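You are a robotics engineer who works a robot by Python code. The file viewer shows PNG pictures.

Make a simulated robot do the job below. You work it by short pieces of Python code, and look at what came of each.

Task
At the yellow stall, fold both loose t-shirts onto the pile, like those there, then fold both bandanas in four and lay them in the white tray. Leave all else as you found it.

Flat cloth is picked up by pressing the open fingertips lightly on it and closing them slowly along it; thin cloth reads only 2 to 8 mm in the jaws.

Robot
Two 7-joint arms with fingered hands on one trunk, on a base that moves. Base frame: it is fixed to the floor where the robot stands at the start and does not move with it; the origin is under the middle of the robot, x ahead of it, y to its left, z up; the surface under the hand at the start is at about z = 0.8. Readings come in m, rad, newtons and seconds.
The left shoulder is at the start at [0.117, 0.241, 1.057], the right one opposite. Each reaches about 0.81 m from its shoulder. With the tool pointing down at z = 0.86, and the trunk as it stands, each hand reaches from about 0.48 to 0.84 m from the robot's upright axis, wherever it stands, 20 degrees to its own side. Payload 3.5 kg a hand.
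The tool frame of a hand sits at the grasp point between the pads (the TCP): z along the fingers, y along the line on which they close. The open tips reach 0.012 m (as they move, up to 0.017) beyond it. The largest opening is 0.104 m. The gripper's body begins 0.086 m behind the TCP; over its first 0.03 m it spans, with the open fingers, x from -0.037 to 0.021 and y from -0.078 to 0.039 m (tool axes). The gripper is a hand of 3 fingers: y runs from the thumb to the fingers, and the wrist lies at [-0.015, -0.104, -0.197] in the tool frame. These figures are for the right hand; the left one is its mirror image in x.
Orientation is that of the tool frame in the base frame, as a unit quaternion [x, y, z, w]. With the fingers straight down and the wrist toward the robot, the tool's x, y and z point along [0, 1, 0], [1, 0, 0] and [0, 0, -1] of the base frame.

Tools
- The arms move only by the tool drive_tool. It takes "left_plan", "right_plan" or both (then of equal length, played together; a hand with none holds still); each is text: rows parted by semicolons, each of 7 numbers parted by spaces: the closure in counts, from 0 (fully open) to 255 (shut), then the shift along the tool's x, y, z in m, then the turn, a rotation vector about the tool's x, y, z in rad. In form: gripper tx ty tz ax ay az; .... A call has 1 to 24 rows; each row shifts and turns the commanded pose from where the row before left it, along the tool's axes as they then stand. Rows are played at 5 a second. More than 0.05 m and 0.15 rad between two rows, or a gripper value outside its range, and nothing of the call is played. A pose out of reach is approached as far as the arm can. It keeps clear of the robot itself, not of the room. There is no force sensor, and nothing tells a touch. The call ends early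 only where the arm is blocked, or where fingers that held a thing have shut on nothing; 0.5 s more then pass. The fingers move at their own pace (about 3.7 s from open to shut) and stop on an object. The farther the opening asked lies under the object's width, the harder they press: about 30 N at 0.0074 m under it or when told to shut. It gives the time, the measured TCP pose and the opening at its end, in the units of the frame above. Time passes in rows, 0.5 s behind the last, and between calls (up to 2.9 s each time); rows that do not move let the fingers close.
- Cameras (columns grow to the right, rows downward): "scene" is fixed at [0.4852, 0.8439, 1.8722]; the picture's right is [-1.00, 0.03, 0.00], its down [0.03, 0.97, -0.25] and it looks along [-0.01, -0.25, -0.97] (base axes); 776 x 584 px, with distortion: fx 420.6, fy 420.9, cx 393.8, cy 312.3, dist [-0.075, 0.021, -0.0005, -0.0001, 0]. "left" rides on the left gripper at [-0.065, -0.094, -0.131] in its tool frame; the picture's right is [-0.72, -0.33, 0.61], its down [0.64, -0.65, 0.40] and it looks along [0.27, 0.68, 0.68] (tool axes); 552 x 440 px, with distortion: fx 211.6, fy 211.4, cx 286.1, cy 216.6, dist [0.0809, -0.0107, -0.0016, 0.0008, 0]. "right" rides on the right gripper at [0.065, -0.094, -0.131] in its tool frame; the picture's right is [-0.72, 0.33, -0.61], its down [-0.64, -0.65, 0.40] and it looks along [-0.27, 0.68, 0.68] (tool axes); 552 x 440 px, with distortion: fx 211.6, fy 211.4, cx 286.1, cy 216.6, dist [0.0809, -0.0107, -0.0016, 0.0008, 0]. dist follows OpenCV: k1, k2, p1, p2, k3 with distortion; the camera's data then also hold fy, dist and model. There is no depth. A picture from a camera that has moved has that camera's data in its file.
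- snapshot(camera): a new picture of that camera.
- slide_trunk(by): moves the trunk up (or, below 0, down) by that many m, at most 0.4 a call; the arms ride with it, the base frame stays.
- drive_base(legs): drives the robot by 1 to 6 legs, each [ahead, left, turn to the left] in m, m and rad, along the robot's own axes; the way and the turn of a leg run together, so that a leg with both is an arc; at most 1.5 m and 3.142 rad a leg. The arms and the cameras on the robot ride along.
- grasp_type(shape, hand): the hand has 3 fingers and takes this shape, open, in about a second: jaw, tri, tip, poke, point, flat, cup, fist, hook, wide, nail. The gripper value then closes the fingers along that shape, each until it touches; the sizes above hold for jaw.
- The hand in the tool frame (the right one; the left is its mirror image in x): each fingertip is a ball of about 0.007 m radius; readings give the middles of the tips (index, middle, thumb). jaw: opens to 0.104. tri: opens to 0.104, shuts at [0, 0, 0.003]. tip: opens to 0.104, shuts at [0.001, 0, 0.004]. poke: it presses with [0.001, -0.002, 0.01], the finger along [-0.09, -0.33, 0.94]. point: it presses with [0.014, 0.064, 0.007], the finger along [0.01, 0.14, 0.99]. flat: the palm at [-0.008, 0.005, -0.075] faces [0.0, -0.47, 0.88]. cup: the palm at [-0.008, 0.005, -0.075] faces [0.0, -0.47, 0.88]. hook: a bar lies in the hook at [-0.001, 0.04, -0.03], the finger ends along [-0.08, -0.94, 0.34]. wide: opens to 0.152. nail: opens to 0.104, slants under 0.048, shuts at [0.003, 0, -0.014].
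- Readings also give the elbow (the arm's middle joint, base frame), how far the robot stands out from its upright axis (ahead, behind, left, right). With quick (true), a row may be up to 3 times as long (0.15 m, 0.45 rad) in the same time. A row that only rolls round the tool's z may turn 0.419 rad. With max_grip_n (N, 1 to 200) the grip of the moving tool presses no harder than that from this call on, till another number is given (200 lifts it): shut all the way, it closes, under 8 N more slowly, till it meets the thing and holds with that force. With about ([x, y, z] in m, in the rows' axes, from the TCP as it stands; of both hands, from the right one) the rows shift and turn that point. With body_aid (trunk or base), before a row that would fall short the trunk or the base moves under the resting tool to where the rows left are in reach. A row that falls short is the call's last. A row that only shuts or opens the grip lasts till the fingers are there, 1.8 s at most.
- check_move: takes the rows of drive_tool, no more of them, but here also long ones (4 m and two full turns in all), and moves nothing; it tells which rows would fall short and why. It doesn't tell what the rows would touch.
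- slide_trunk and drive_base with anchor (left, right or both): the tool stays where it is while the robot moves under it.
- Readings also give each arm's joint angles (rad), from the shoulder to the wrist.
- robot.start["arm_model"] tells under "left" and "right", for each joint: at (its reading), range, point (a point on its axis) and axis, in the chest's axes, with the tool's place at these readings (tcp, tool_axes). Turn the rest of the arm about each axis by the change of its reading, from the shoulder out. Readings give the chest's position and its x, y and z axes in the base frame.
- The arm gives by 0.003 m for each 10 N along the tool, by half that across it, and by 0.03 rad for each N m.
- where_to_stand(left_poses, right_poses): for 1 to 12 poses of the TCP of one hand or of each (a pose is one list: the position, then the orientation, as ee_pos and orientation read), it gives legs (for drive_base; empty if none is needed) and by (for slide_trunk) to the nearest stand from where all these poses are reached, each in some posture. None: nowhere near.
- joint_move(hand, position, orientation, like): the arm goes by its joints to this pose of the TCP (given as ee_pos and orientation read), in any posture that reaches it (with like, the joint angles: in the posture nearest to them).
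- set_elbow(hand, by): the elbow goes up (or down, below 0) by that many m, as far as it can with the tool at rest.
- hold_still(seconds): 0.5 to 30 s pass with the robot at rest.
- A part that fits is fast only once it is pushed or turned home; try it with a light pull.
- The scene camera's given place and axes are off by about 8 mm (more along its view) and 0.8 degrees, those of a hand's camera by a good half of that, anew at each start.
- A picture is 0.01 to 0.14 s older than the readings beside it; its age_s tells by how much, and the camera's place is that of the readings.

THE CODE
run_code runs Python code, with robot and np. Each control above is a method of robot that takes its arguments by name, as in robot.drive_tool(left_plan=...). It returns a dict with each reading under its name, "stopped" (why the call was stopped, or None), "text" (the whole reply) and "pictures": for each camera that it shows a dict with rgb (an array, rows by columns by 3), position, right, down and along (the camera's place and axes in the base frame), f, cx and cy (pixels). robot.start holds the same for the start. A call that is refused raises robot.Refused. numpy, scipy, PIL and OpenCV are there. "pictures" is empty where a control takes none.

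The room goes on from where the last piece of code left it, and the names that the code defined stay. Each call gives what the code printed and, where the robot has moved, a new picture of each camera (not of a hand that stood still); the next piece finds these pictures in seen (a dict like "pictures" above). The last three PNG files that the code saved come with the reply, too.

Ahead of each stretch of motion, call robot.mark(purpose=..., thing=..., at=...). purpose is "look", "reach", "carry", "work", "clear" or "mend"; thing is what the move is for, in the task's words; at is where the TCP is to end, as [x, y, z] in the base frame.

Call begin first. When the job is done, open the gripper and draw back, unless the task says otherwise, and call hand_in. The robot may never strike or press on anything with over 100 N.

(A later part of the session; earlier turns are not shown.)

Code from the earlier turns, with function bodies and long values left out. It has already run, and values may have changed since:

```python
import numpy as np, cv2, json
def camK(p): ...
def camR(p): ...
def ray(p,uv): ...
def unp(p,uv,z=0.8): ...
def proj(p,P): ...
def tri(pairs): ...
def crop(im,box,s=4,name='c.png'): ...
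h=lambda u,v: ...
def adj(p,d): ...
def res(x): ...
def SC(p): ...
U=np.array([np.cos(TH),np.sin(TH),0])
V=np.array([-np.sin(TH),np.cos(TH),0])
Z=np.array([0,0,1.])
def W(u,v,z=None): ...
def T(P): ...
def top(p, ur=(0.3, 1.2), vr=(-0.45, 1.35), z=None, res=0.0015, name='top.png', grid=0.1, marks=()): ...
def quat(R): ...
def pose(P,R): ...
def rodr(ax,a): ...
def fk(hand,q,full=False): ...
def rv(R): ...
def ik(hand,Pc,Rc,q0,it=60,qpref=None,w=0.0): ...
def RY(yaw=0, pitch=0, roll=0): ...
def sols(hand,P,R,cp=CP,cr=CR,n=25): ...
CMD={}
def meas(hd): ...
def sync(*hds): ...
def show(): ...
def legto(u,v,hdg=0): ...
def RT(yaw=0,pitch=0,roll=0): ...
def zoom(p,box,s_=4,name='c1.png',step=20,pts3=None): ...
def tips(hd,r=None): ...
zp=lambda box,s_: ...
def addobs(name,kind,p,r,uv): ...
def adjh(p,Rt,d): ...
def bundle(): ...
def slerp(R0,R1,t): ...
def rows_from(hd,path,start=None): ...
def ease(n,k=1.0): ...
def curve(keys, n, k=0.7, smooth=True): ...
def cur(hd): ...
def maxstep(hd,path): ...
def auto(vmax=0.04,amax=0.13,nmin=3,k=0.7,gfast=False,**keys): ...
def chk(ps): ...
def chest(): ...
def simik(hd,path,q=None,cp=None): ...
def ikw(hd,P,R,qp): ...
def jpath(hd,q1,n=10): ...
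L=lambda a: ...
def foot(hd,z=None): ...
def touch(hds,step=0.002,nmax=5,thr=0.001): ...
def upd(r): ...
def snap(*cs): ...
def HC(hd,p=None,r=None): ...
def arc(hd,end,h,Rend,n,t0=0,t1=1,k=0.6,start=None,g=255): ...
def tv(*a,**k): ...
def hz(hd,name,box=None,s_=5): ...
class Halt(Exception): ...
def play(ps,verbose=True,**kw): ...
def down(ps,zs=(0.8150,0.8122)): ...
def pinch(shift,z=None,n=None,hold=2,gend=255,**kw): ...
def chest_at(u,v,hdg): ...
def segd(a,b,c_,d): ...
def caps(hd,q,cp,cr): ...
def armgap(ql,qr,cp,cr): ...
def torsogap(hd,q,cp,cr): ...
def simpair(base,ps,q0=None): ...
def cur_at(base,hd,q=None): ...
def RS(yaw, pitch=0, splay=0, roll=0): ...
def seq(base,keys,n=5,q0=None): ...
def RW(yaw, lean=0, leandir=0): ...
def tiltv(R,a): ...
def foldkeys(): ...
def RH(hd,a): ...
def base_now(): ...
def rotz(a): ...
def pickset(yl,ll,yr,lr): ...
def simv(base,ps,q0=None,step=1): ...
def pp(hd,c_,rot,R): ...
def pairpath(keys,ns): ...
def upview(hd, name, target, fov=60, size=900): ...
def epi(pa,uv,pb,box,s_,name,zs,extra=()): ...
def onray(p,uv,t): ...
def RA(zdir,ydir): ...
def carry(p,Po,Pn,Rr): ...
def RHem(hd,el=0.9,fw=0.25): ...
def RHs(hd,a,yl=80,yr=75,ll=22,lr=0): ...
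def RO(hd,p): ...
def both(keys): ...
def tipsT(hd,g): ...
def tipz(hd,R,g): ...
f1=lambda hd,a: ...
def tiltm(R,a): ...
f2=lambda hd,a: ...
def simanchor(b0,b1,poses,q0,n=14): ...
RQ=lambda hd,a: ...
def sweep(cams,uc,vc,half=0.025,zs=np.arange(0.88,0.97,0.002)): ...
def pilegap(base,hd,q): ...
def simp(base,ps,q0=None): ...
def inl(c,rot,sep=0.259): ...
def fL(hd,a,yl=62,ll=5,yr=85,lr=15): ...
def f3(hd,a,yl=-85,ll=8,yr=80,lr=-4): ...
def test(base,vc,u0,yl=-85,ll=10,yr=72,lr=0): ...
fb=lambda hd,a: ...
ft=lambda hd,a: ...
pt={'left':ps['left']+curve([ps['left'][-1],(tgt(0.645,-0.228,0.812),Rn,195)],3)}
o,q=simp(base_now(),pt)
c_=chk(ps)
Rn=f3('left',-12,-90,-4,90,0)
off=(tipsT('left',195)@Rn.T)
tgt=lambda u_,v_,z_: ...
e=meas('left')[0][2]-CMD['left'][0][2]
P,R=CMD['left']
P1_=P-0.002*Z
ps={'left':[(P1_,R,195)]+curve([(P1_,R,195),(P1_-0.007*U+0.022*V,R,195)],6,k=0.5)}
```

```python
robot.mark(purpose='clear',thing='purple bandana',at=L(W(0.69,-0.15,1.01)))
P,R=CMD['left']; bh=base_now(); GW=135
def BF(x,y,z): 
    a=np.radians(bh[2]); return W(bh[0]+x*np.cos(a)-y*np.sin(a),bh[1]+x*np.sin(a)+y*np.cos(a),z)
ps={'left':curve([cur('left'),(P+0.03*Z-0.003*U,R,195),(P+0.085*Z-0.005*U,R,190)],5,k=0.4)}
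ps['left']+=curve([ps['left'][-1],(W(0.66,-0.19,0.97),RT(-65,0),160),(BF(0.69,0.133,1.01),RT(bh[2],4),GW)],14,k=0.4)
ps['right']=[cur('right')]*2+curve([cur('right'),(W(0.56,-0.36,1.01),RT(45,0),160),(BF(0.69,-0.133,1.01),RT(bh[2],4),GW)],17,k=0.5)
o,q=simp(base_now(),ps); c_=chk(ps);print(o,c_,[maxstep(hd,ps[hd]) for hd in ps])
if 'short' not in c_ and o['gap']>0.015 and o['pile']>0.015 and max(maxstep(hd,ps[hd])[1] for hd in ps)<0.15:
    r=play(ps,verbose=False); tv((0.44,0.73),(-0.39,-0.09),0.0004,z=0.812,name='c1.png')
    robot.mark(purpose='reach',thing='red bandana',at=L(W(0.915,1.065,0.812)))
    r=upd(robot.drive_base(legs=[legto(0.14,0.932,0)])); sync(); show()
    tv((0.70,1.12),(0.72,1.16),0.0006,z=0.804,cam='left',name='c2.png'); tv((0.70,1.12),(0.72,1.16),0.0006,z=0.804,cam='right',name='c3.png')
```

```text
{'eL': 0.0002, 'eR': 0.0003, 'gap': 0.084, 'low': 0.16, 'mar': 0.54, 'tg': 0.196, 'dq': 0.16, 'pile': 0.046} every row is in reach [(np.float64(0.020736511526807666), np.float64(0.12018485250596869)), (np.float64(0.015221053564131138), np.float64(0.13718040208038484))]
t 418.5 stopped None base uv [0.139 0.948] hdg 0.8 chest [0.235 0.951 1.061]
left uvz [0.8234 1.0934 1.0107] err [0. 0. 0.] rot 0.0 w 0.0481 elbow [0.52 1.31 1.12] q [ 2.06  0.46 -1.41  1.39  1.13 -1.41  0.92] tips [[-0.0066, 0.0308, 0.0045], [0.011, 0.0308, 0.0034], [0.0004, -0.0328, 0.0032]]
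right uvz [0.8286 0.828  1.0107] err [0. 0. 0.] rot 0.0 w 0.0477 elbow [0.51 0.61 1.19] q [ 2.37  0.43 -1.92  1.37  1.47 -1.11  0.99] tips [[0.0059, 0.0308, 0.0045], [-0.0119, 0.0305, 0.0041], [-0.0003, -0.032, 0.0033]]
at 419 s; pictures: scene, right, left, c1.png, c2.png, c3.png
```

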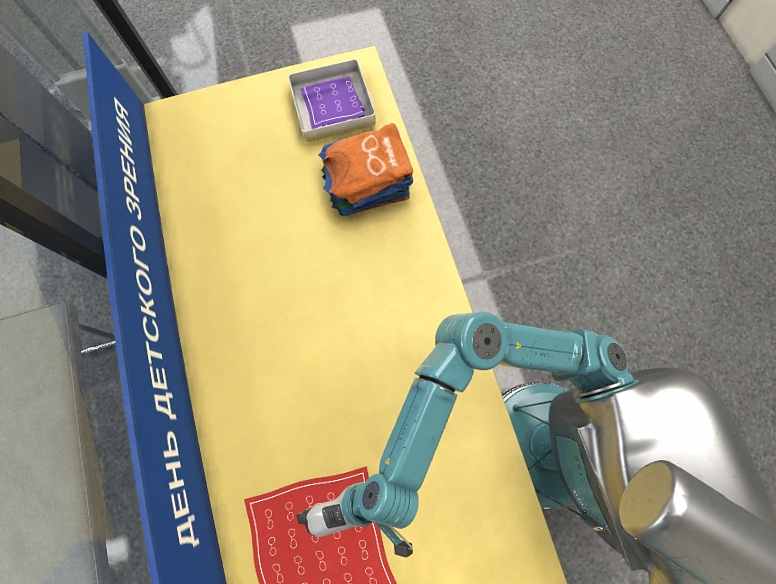

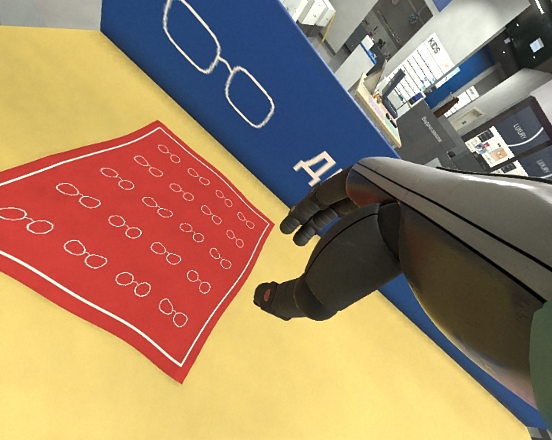

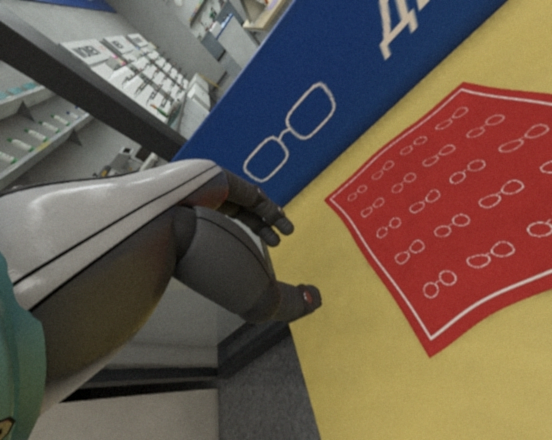

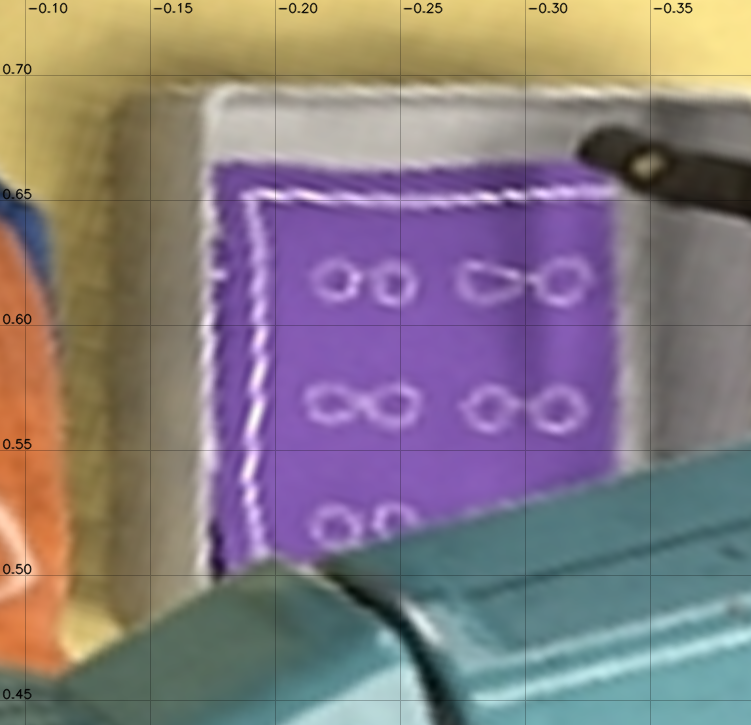

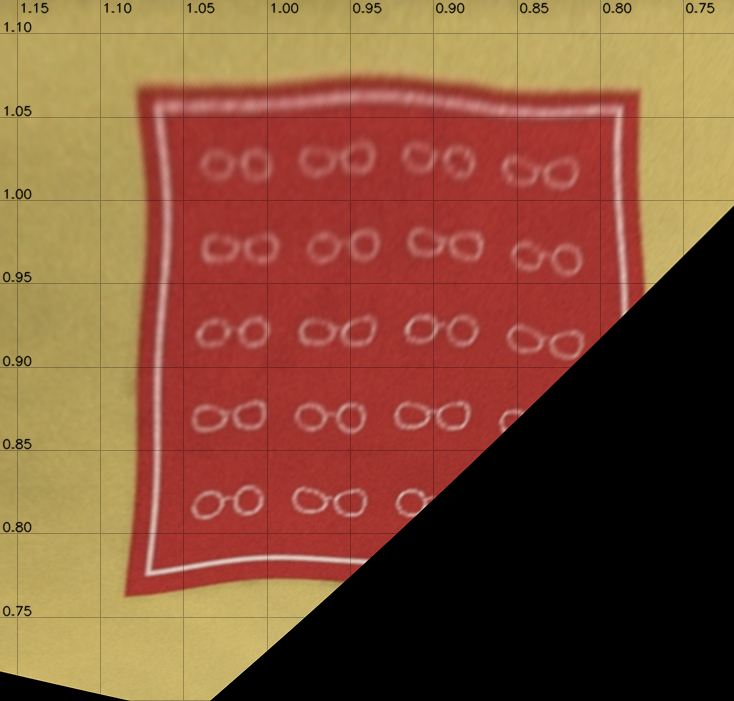

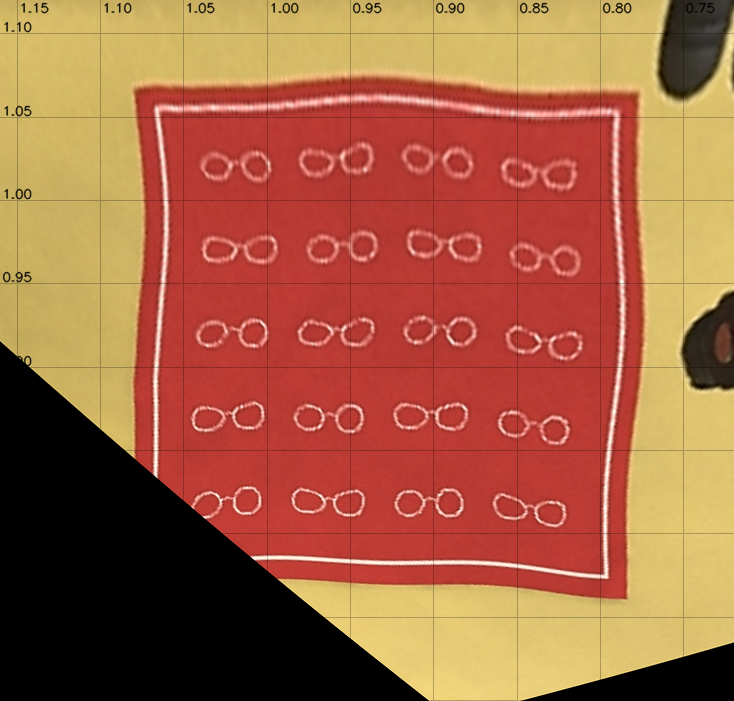

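```python
PB={'left':(0.9185,1.056),'right':(0.917,0.795)}
ps=down(auto(**{hd:[(W(PB[hd][0]-0.008,PB[hd][1],0.875),RT(0,2),GW),(W(*PB[hd],0.821),RT(0,0.3),GW)] for hd in PB},vmax=0.03,k=0.95),zs=(0.8165,0.8133,0.8108))
o,q=simp(base_now(),ps); c_=chk(ps);print(o,c_,len(ps['left']),[float(round(p[0][2],3)) for p in ps['left']])
if 'short' not in c_:
    r=play(ps)
    robot.mark(purpose='work',thing='red bandana, fold in half',at=L(W(0.90,1.056,0.995)))
    r=pinch({'left':0.0,'right':0.0},z=0.8098,n=13,max_grip_n=12)
    hz('left','c1.png',(200,130,460,400),3); hz('right','c2.png',(130,130,390,400),3); tv((0.70,1.12),(0.72,1.16),0.0006,z=0.804)
```

```text
{'eL': 0.0003, 'eR': 0.0003, 'gap': 0.091, 'low': 0.117, 'mar': 0.44, 'tg': 0.188, 'dq': 0.11, 'pile': 0.478} every row is in reach 15 [1.008, 0.999, 0.987, 0.969, 0.948, 0.924, 0.9, 0.876, 0.855, 0.837, 0.826, 0.821, 0.816, 0.813, 0.811]
t 422.0 stopped None base uv [0.139 0.948] hdg 0.8 chest [0.234 0.952 1.062]
left uvz [0.9183 1.0571 0.8127] err [-0.2  1.1  1.9] rot 0.3 w 0.0481 elbow [0.55 1.17 1.02] q [ 1.73  0.   -1.42  0.48  1.05 -0.96  0.57] tips [[-0.0066, 0.0308, 0.0045], [0.011, 0.0308, 0.0034], [0.0004, -0.0328, 0.0032]]
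right uvz [0.9174 0.7955 0.8126] err [0.4 0.5 1.8] rot 0.1 w 0.0479 elbow [0.56 0.67 1.06] q [ 1.88  0.23 -1.92  0.75  1.44 -0.82  0.7 ] tips [[0.0059, 0.0308, 0.0045], [-0.0119, 0.0305, 0.0041], [-0.0003, -0.032, 0.0033]]
t 426.5 stopped None base uv [0.139 0.948] hdg 0.8 chest [0.234 0.952 1.062]
left uvz [0.9182 1.0565 0.8126] err [-0.3  0.5  2.8] rot 0.2 w 0.0089 elbow [0.55 1.17 1.02] q [ 1.73  0.   -1.42  0.48  1.05 -0.96  0.57] tips [[-0.0057, 0.0083, 0.0033], [0.0113, 0.0102, 0.0023], [-0.0004, -0.0041, 0.0009]]
right uvz [0.9167 0.7955 0.8113] err [-0.3  0.5  1.5] rot 0.1 w 0.0103 elbow [0.56 0.67 1.06] q [ 1.88  0.23 -1.92  0.76  1.44 -0.82  0.7 ] tips [[0.0059, 0.01, 0.0024], [-0.0109, 0.0112, 0.004], [0.001, -0.0041, -0.0001]]
at 426 s; pictures: scene, right, left, c1.png, c2.png, top.png
```

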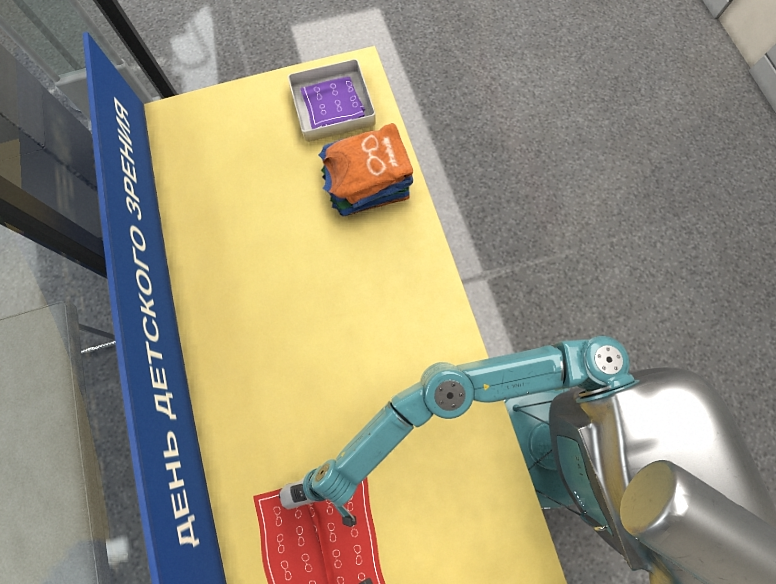

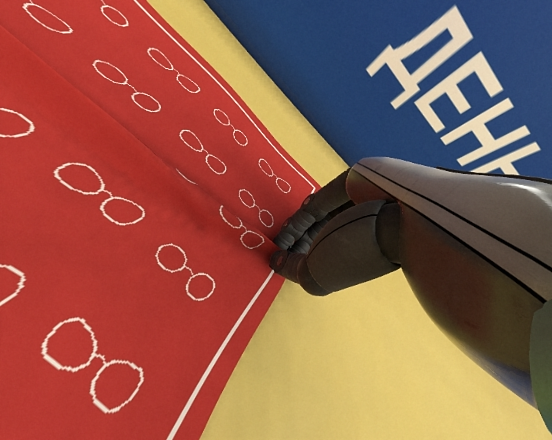

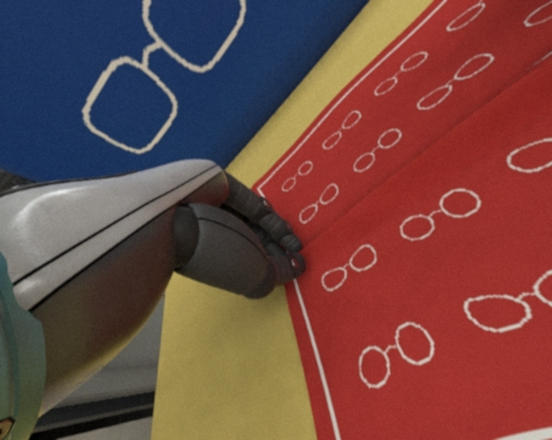

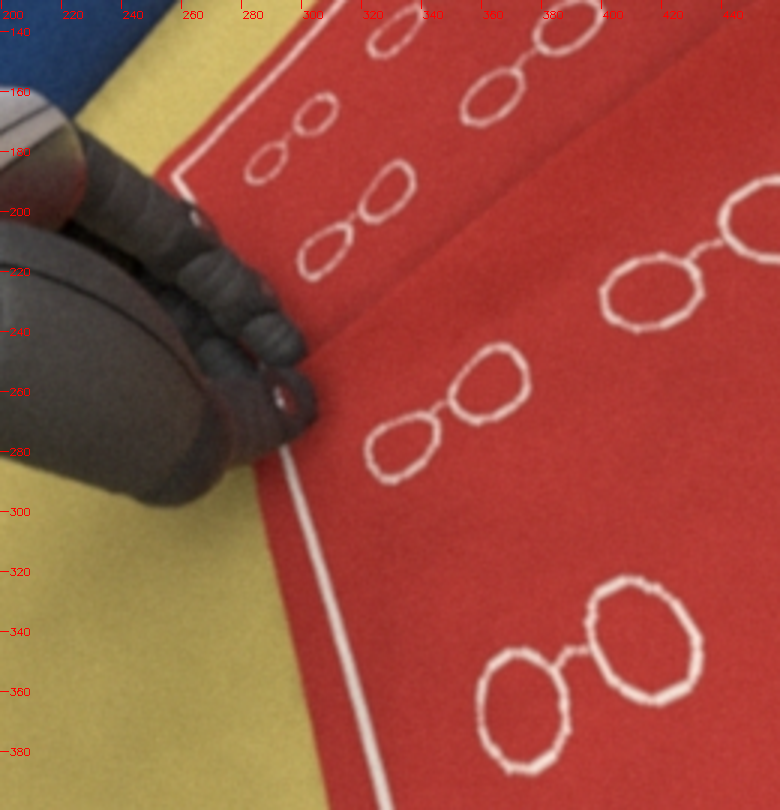

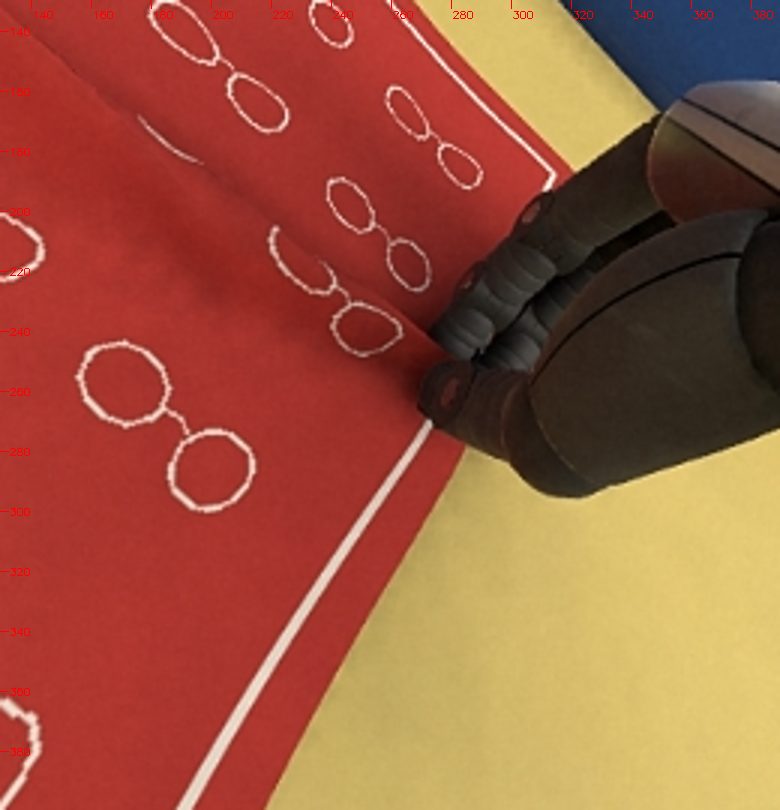

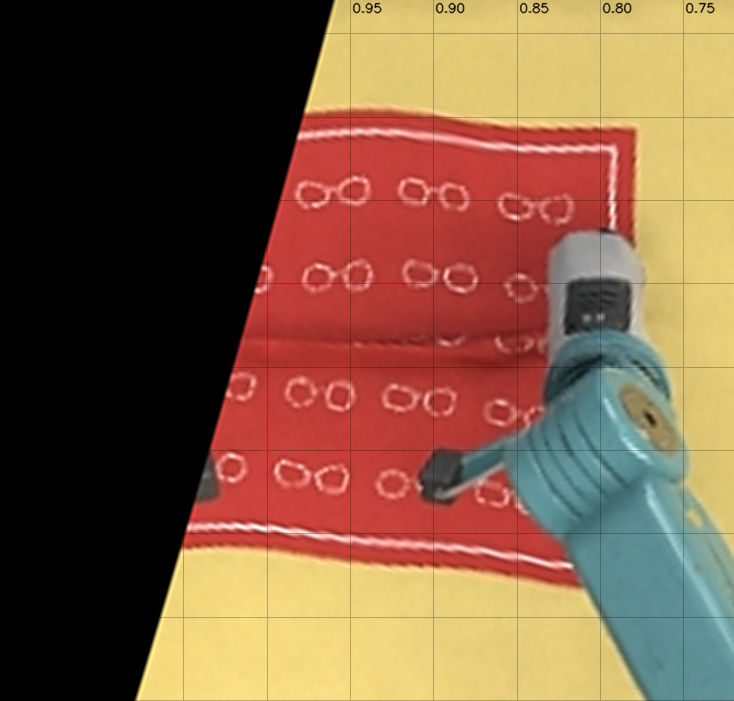

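```python
tv((0.76,1.08),(0.88,1.12),0.0004,z=0.804,cam='left',name='c1.png'); tv((0.76,1.08),(0.74,0.98),0.0004,z=0.804,cam='right',name='c2.png')
for hd in PB: print(hd,T(tips(hd)).round(4))
```

```text
left [[0.9265 1.0508 0.8094]
 [0.9285 1.0678 0.8104]
 [0.9141 1.0561 0.8117]]
right [[0.9268 0.8014 0.809 ]
 [0.928  0.7846 0.8073]
 [0.9126 0.7965 0.8114]]
at 426 s; pictures: c1.png, c2.png
```

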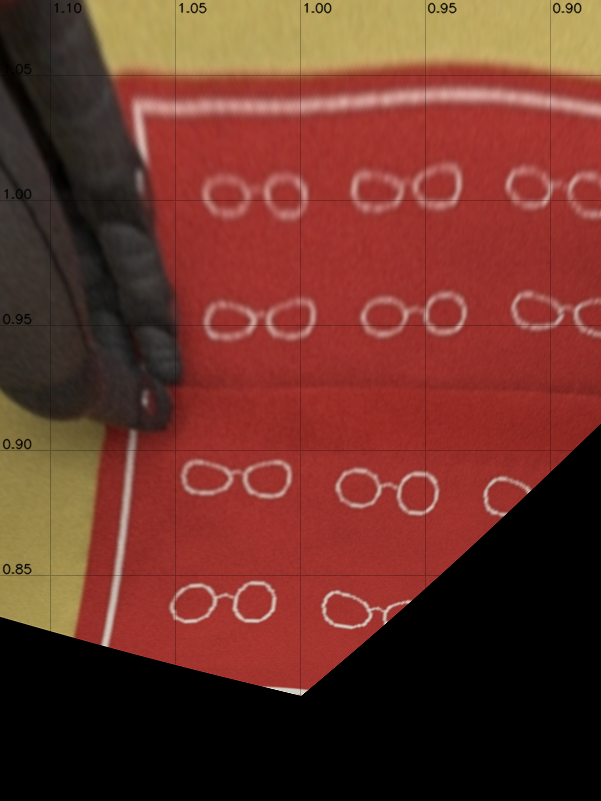

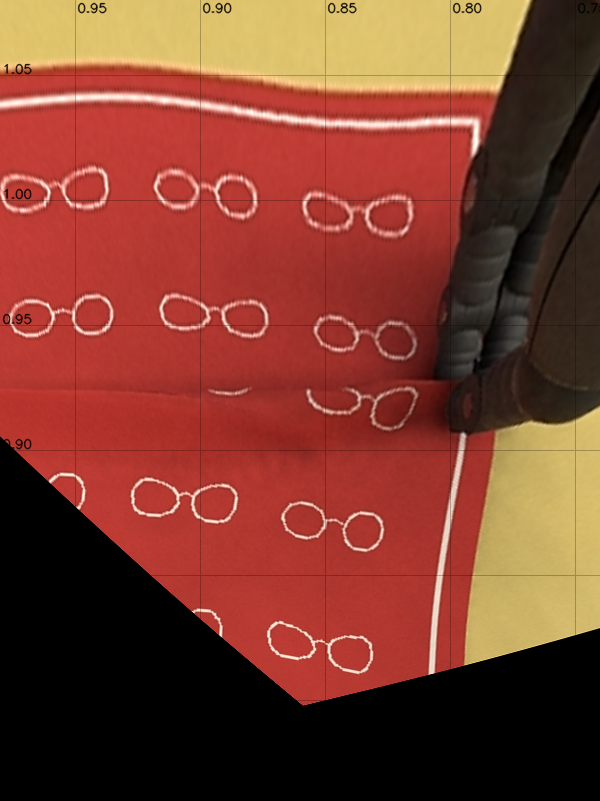

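```python
robot.mark(purpose='mend',thing='red bandana, right pinch',at=L(W(0.917,0.795,0.81)))
u_,v_=PB['right']; p=[]
for g_,du,pt_,z_ in((235,-0.003,-1.5,0.8118),(210,-0.008,-3,0.8128),(185,-0.0135,-3,0.8132),(185,-0.0135,-3,0.8132),(185,-0.0135,0,0.8118),(185,-0.0135,3,0.8105)):
    p.append((W(u_+du,v_,z_),RT(0,pt_),g_))
n=8
for i in range(1,n+1): p.append((W(u_-0.0135*(1-i/n),v_,0.8102-0.0004*i/n),RT(0,3+3*i/n),185+70*i/n))
p+=[p[-1]]*2
r=play({'right':p},max_grip_n=12)
tv((0.76,1.08),(0.74,0.98),0.0004,z=0.804,cam='right',name='c2.png'); hz('right','c1.png',(130,130,390,400),3); print(T(tips('right')).round(4))
```

```text
t 430.2 stopped None base uv [0.139 0.948] hdg 0.8 chest [0.235 0.952 1.061]
left uvz [0.9181 1.0564 0.8127] err [-0.4  0.4  2.9] rot 0.2 w 0.0086 elbow [0.55 1.17 1.02] q [ 1.73  0.01 -1.42  0.49  1.05 -0.96  0.57] tips [[-0.0043, 0.009, 0.003], [0.0113, 0.0102, 0.0023], [-0.0004, -0.0041, 0.0009]]
right uvz [0.917  0.7956 0.8115] err [-0.   0.6  1.7] rot 0.3 w 0.0082 elbow [0.56 0.65 1.07] q [ 1.92  0.3  -2.01  0.94  1.28 -0.73  0.94] tips [[0.0063, 0.0095, 0.0023], [-0.0109, 0.0082, 0.0027], [0.0008, -0.0045, -0.0001]]
[[0.9267 0.8019 0.8102]
 [0.9254 0.7847 0.8097]
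 [0.9125 0.7964 0.8111]]
at 430 s; pictures: scene, right, c2.png, c1.png
```

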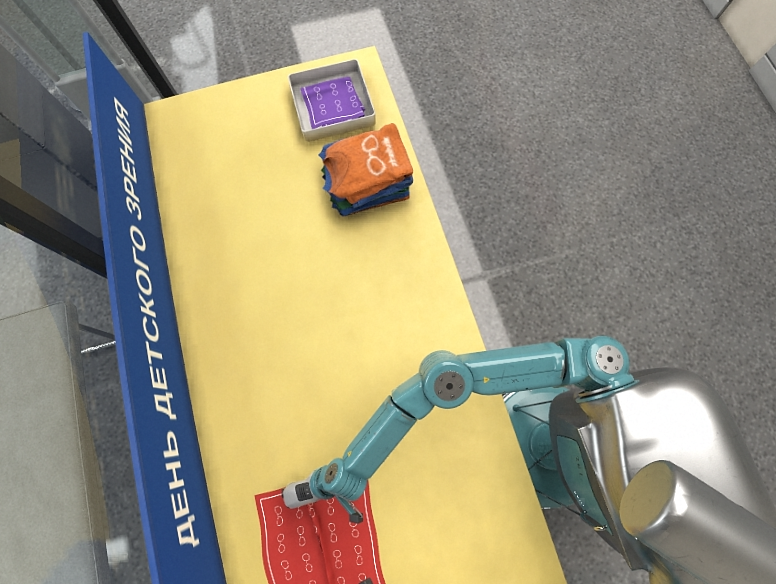

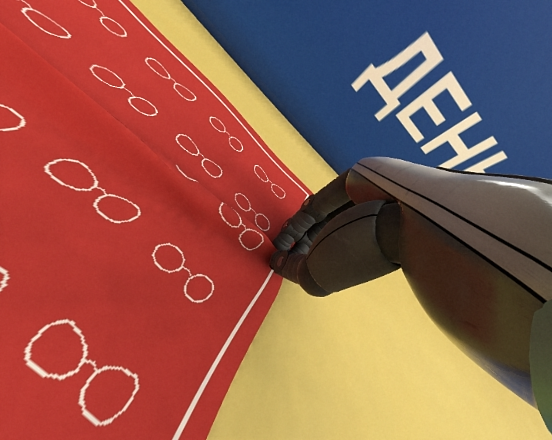

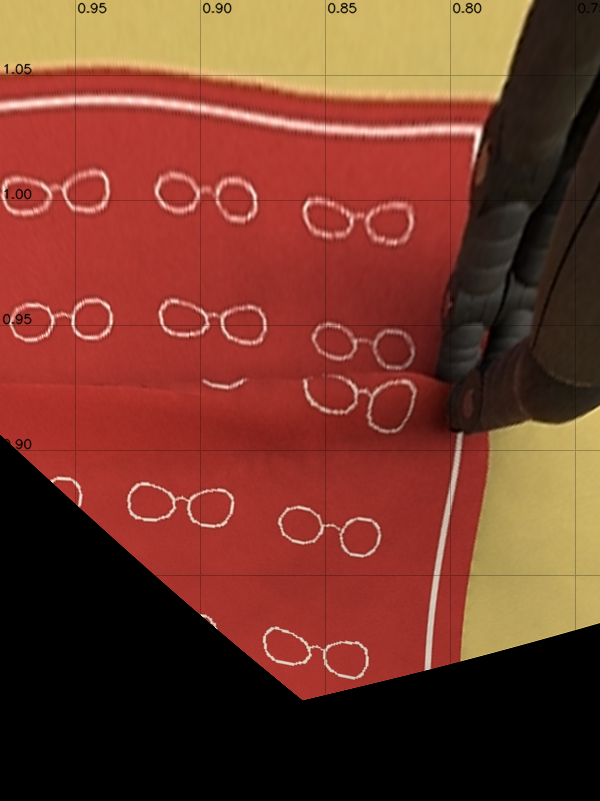

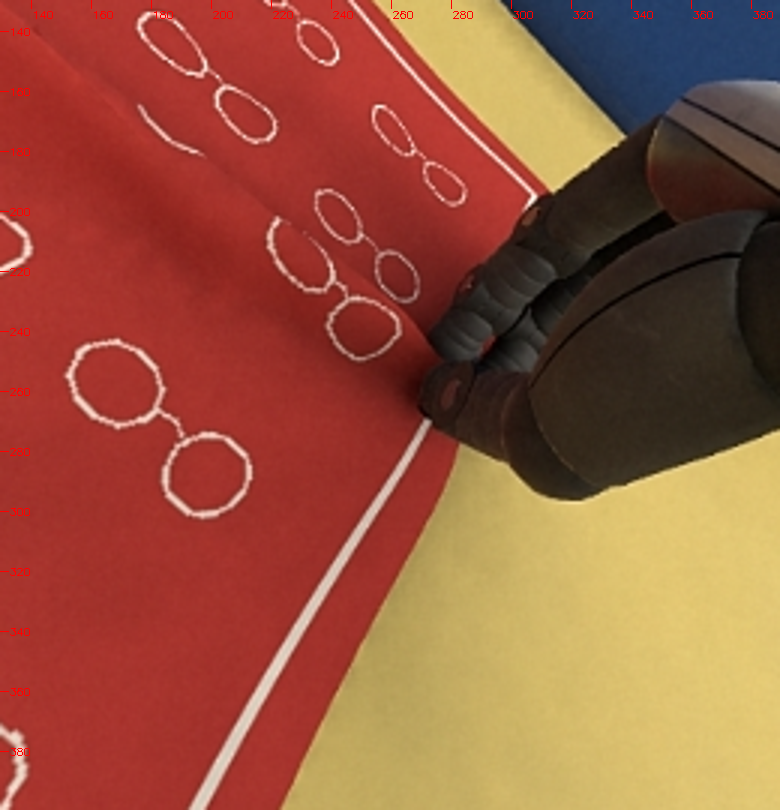

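```python
u_,v_=PB['right']; p=[]
for g_,du,pt_,z_ in((235,-0.003,0,0.8125),(210,-0.008,-5,0.8135),(185,-0.013,-6,0.8143),(160,-0.018,-6,0.8148),(135,-0.023,-6,0.8153),(135,-0.023,-6,0.8153)):
    p.append((W(u_+du,v_,z_),RT(0,pt_),g_))
r=play({'right':p})
tv((0.76,1.08),(0.74,0.98),0.0004,z=0.804,cam='right',name='c2.png'); print(T(tips('right')).round(4))
```

```text
t 431.9 stopped None base uv [0.139 0.948] hdg 0.8 chest [0.235 0.951 1.061]
left uvz [0.9182 1.0563 0.8127] err [-0.3  0.3  2.9] rot 0.2 w 0.0086 elbow [0.55 1.17 1.02] q [ 1.73  0.01 -1.42  0.49  1.05 -0.96  0.57] tips [[-0.0043, 0.009, 0.003], [0.0113, 0.0102, 0.0023], [-0.0004, -0.0041, 0.0009]]
right uvz [0.8944 0.7952 0.816 ] err [0.4 0.2 0.7] rot 0.1 w 0.0471 elbow [0.56 0.67 1.06] q [ 1.91  0.25 -1.91  0.78  1.52 -0.93  0.64] tips [[0.0062, 0.0302, 0.0035], [-0.0112, 0.0302, 0.0045], [0.0005, -0.0315, 0.0033]]
[[0.9241 0.8014 0.8094]
 [0.924  0.784  0.8084]
 [0.8628 0.7957 0.816 ]]
at 432 s; pictures: scene, right, c2.png
```

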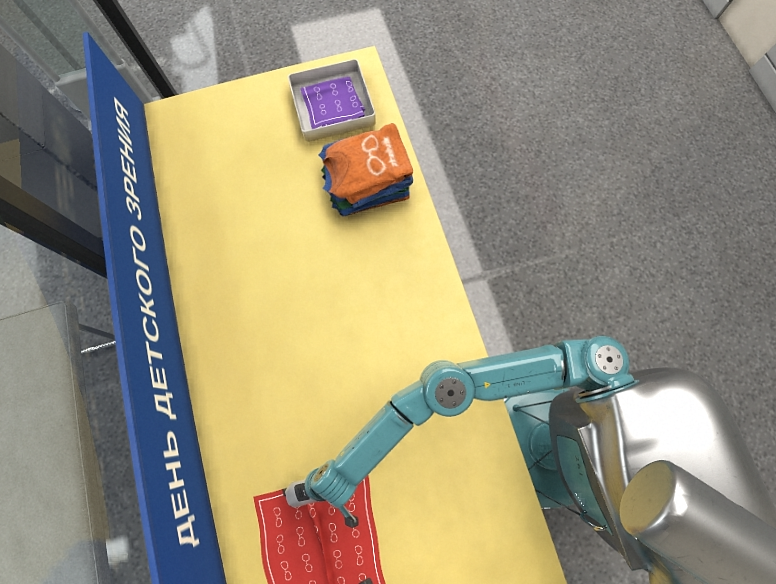

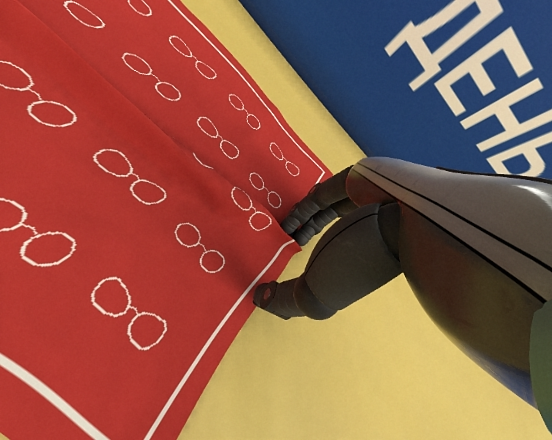

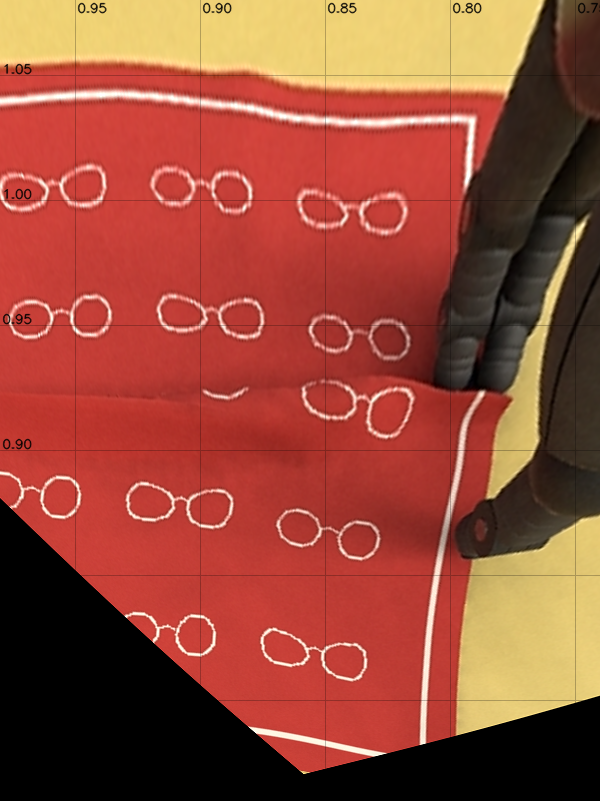

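```python
Fp=W(0.925,0.7985,0)   # finger line
def rpose(g_,pt_,z_,yaw=-10):
    R=RT(yaw,pt_); y=0.0075+(255-g_)*(0.024-0.0075)/80; P=Fp-R[:,1]*y-R[:,2]*0.004; P[2]=z_; return (P,R,g_)
p=[rpose(150,-5,0.8155,-5),rpose(165,-3,0.8150),rpose(165,0,0.8130),rpose(165,2,0.8110),rpose(165,2,0.8098)]
p+=[rpose(g_,2.5,0.8096) for g_ in(174,183,192,201)]
r=play({'right':p})
tv((0.76,1.08),(0.74,0.98),0.0004,z=0.804,cam='right',name='c2.png'); print(T(tips('right')).round(4))
```

```text
t 434.3 stopped None base uv [0.139 0.948] hdg 0.8 chest [0.234 0.952 1.062]
left uvz [0.9181 1.0564 0.8128] err [-0.4  0.4  3. ] rot 0.2 w 0.0086 elbow [0.55 1.17 1.02] q [ 1.73  0.   -1.42  0.48  1.05 -0.96  0.57] tips [[-0.0043, 0.009, 0.003], [0.0113, 0.0102, 0.0023], [-0.0004, -0.0041, 0.0009]]
right uvz [0.9071 0.8022 0.8111] err [0.6 0.4 1.5] rot 0.3 w 0.0182 elbow [0.56 0.67 1.07] q [ 1.95  0.23 -2.06  0.91  1.31 -0.86  1.11] tips [[0.005, 0.0113, 0.0012], [-0.0113, 0.0165, 0.0032], [0.0015, -0.0094, 0.0011]]
[[0.9191 0.8052 0.8104]
 [0.9216 0.7882 0.8087]
 [0.8981 0.8052 0.8096]]
at 434 s; pictures: scene, right, c2.png
```

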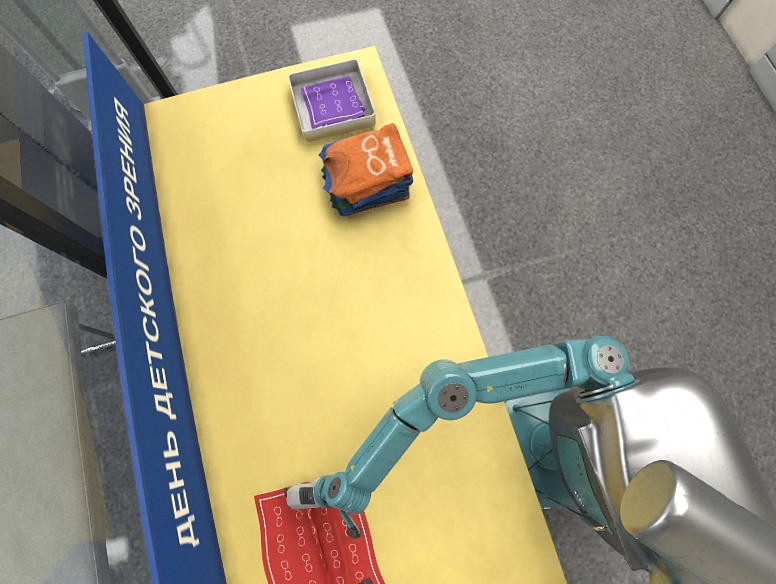

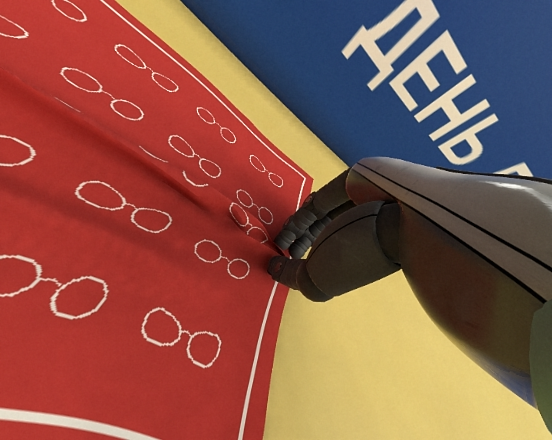

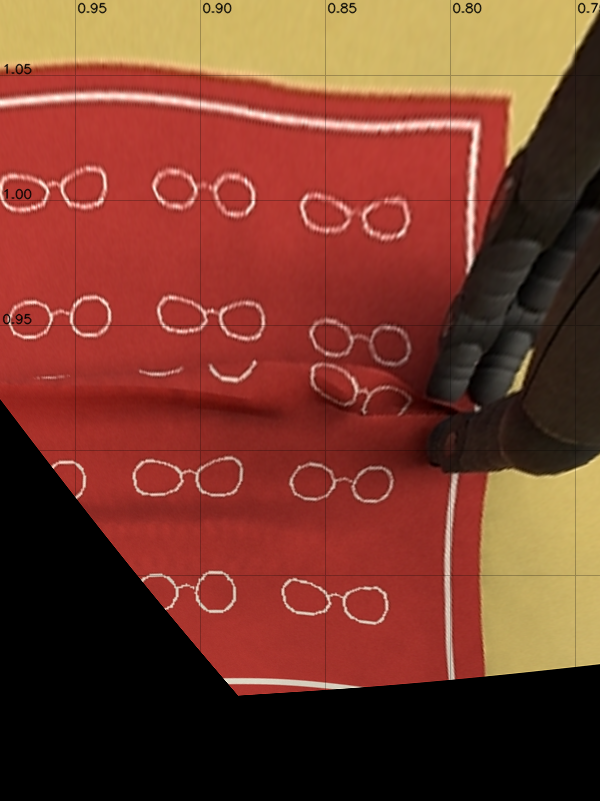

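```python
p=[rpose(g_,pt_,z_) for g_,pt_,z_ in((212,1,0.8102),(223,0,0.8104),(234,0,0.8102),(245,0,0.810),(255,0,0.810))]; p+=[p[-1]]*2
r=play({'right':p},max_grip_n=12)
robot.mark(purpose='work',thing='red bandana, fold in half',at=L(W(0.89,1.054,0.995)))
ps=auto(left=[(W(0.917,1.054,0.86),RT(0,2),255),(W(0.89,1.054,0.995),RT(0,5),255)],right=[(W(0.917,0.800,0.86),RT(-7,2),255),(W(0.89,0.799,0.995),RT(-2,5),255)],vmax=0.022,k=0.8)
try: r=play(ps)
except Halt as e: print('halt',e)
snap('left','right','scene')
upview('left','c1.png',W(0.89,0.97,0.91),fov=90,size=800); upview('right','c2.png',W(0.89,0.88,0.91),fov=90,size=800)
```

```text
t 436.2 stopped None base uv [0.139 0.948] hdg 0.8 chest [0.234 0.952 1.062]
left uvz [0.9181 1.0564 0.8127] err [-0.4  0.4  2.9] rot 0.2 w 0.0086 elbow [0.55 1.17 1.02] q [ 1.73  0.   -1.42  0.48  1.05 -0.96  0.57] tips [[-0.0043, 0.009, 0.003], [0.0113, 0.0102, 0.0023], [-0.0004, -0.0041, 0.0009]]
right uvz [0.9178 0.8    0.8115] err [0.2 0.2 1.5] rot 0.3 w 0.0114 elbow [0.56 0.69 1.06] q [ 1.9   0.16 -2.    0.7   1.42 -0.88  0.91] tips [[0.006, 0.0097, 0.003], [-0.0106, 0.0125, 0.0009], [0.0006, -0.004, 0.0012]]
t 439.3 stopped None base uv [0.139 0.948] hdg 0.8 chest [0.235 0.952 1.062]
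left uvz [0.8896 1.0544 0.9944] err [-0.4  0.4 -0.6] rot 0.1 w 0.007 elbow [0.55 1.22 1.11] q [ 2.    0.18 -1.4   0.9   1.09 -1.27  0.73] tips [[-0.0059, 0.009, 0.0028], [0.011, 0.0095, 0.0031], [-0.0004, -0.0041, 0.0009]]
right uvz [0.8908 0.7994 0.9958] err [0.8 0.4 0.8] rot 0.3 w 0.0104 elbow [0.53 0.64 1.16] q [ 2.26  0.34 -1.93  1.03  1.51 -1.04  0.81] tips [[0.006, 0.0097, 0.003], [-0.0115, 0.0107, 0.002], [0.0009, -0.0035, -0.0001]]
at 440 s; pictures: scene, right, left, c1.png, c2.png
```

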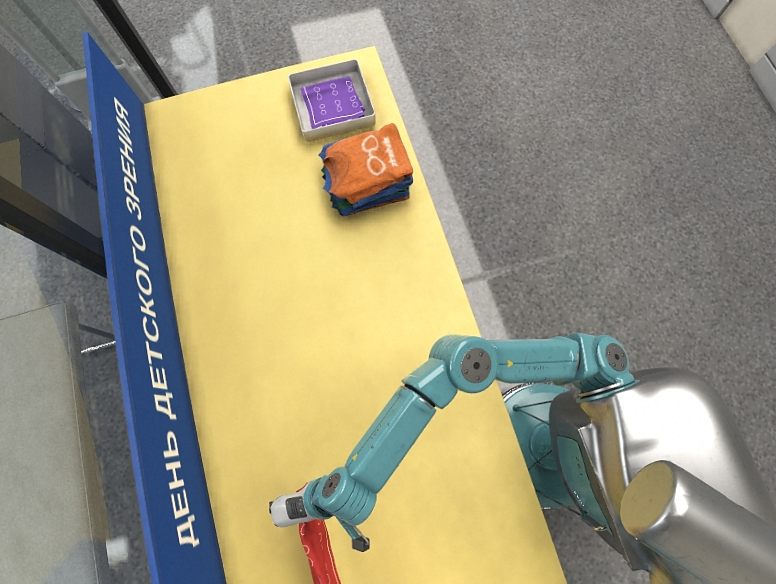

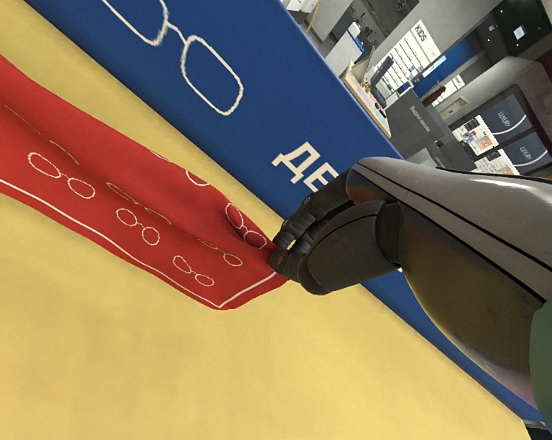

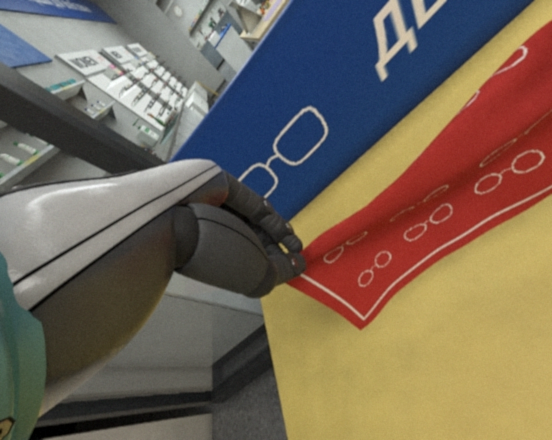

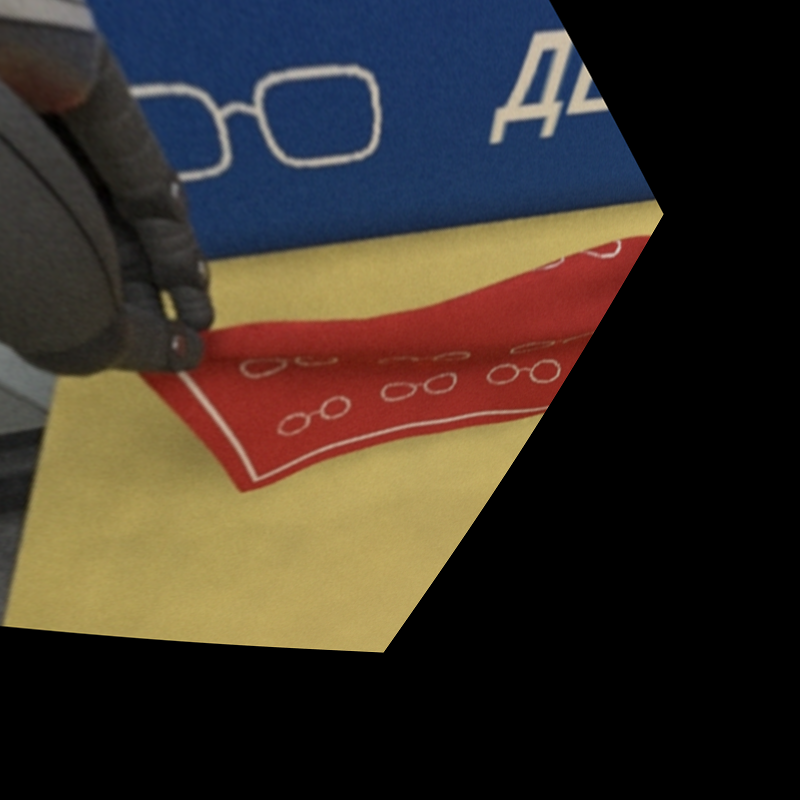

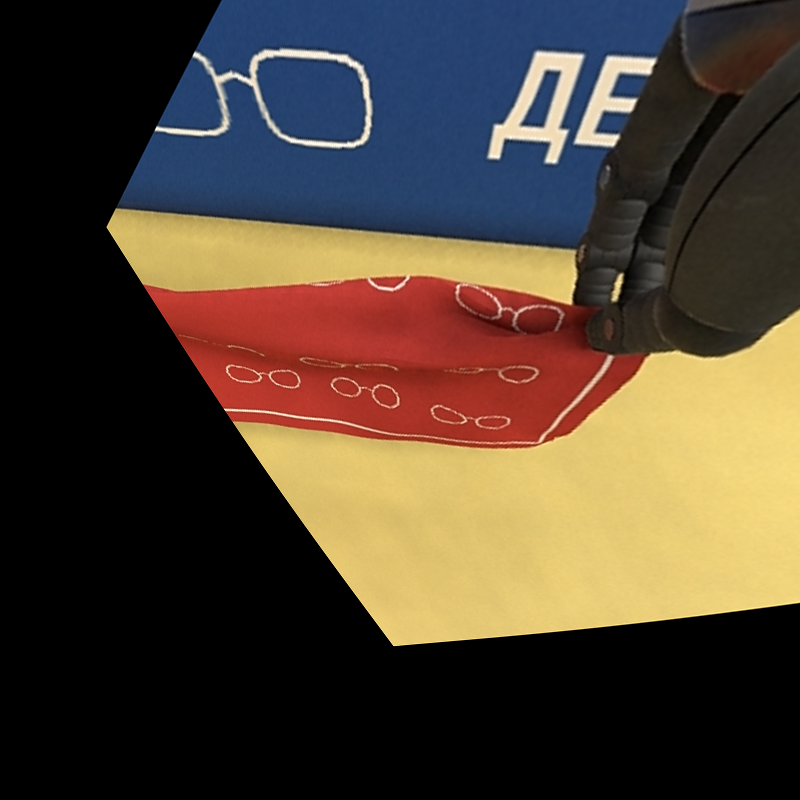

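```python
robot.mark(purpose='carry',thing='red bandana',at=L(W(0.666,0.678,0.826)))
r=upd(robot.drive_base(legs=[legto(0.13,0.68,-15)])); sync(); show()
vc=0.55; VB={'left':vc+0.128,'right':vc-0.128}
kk=[(0.858,0.975,7),(0.79,0.935,10),(0.735,0.90,15),(0.69,0.862,20),(0.666,0.826,24)]
ps=auto(**{hd:[(W(u_,VB[hd],z_),RS(0,p_,-4 if hd=='left' else 0),255) for u_,z_,p_ in kk] for hd in VB},vmax=0.024)
o,q=simp(base_now(),ps); c_=chk(ps);print(o,c_,len(ps['left']))
sep=[float(round(np.linalg.norm(a[0]-b[0]),3)) for a,b in zip(ps['left'],ps['right'])]; print(sep)
if 'short' not in c_ and max(sep)<0.259 and o['pile']>0.02:
    r=play(ps); tv((0.55,0.95),(0.33,0.80),0.0005,z=0.805)
```

```text
t 442.0 stopped None base uv [0.127 0.683] hdg -14.4 chest [0.224 0.66  1.062]
left uvz [0.8821 0.582  0.9948] err [0. 0. 0.] rot 0.0 w 0.007 elbow [0.6  0.84 1.11] q [ 2.    0.19 -1.39  0.91  1.09 -1.27  0.73] tips [[-0.0059, 0.009, 0.0028], [0.011, 0.0095, 0.0031], [-0.0004, -0.0041, 0.0009]]
right uvz [0.8144 0.3357 0.9954] err [0. 0. 0.] rot 0.0 w 0.0104 elbow [0.43 0.28 1.16] q [ 2.25  0.34 -1.93  1.03  1.51 -1.04  0.81] tips [[0.006, 0.0097, 0.003], [-0.0115, 0.0107, 0.002], [0.0009, -0.0035, -0.0001]]
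{'eL': 0.0003, 'eR': 0.0003, 'gap': 0.082, 'low': 0.081, 'mar': 0.14, 'tg': 0.118, 'dq': 0.18, 'pile': 0.111} every row is in reach 26
[0.255, 0.254, 0.253, 0.253, 0.253, 0.254, 0.254, 0.255, 0.256, 0.256, 0.256, 0.256, 0.256, 0.256, 0.256, 0.256, 0.256, 0.256, 0.256, 0.256, 0.256, 0.256, 0.256, 0.256, 0.256, 0.256]
t 448.2 stopped None base uv [0.127 0.682] hdg -14.4 chest [0.223 0.659 1.063]
left uvz [0.6653 0.6777 0.8257] err [-0.7 -0.3 -0.3] rot 0.1 w 0.007 elbow [0.59 0.96 1.  ] q [ 1.66  0.58 -1.78  2.34  0.26 -1.88  1.86] tips [[-0.0066, 0.0093, 0.0042], [0.011, 0.0095, 0.0031], [-0.0004, -0.0041, 0.0009]]
right uvz [0.6658 0.422  0.8268] err [-0.2  0.   0.8] rot 0.1 w 0.0084 elbow [0.36 0.18 1.07] q [ 1.95  0.75 -2.04  2.16  0.23 -1.06  1.73] tips [[0.006, 0.0097, 0.003], [-0.0115, 0.0107, 0.002], [0.0006, -0.0038, 0.0016]]
at 448 s; pictures: scene, right, left, top.png
```

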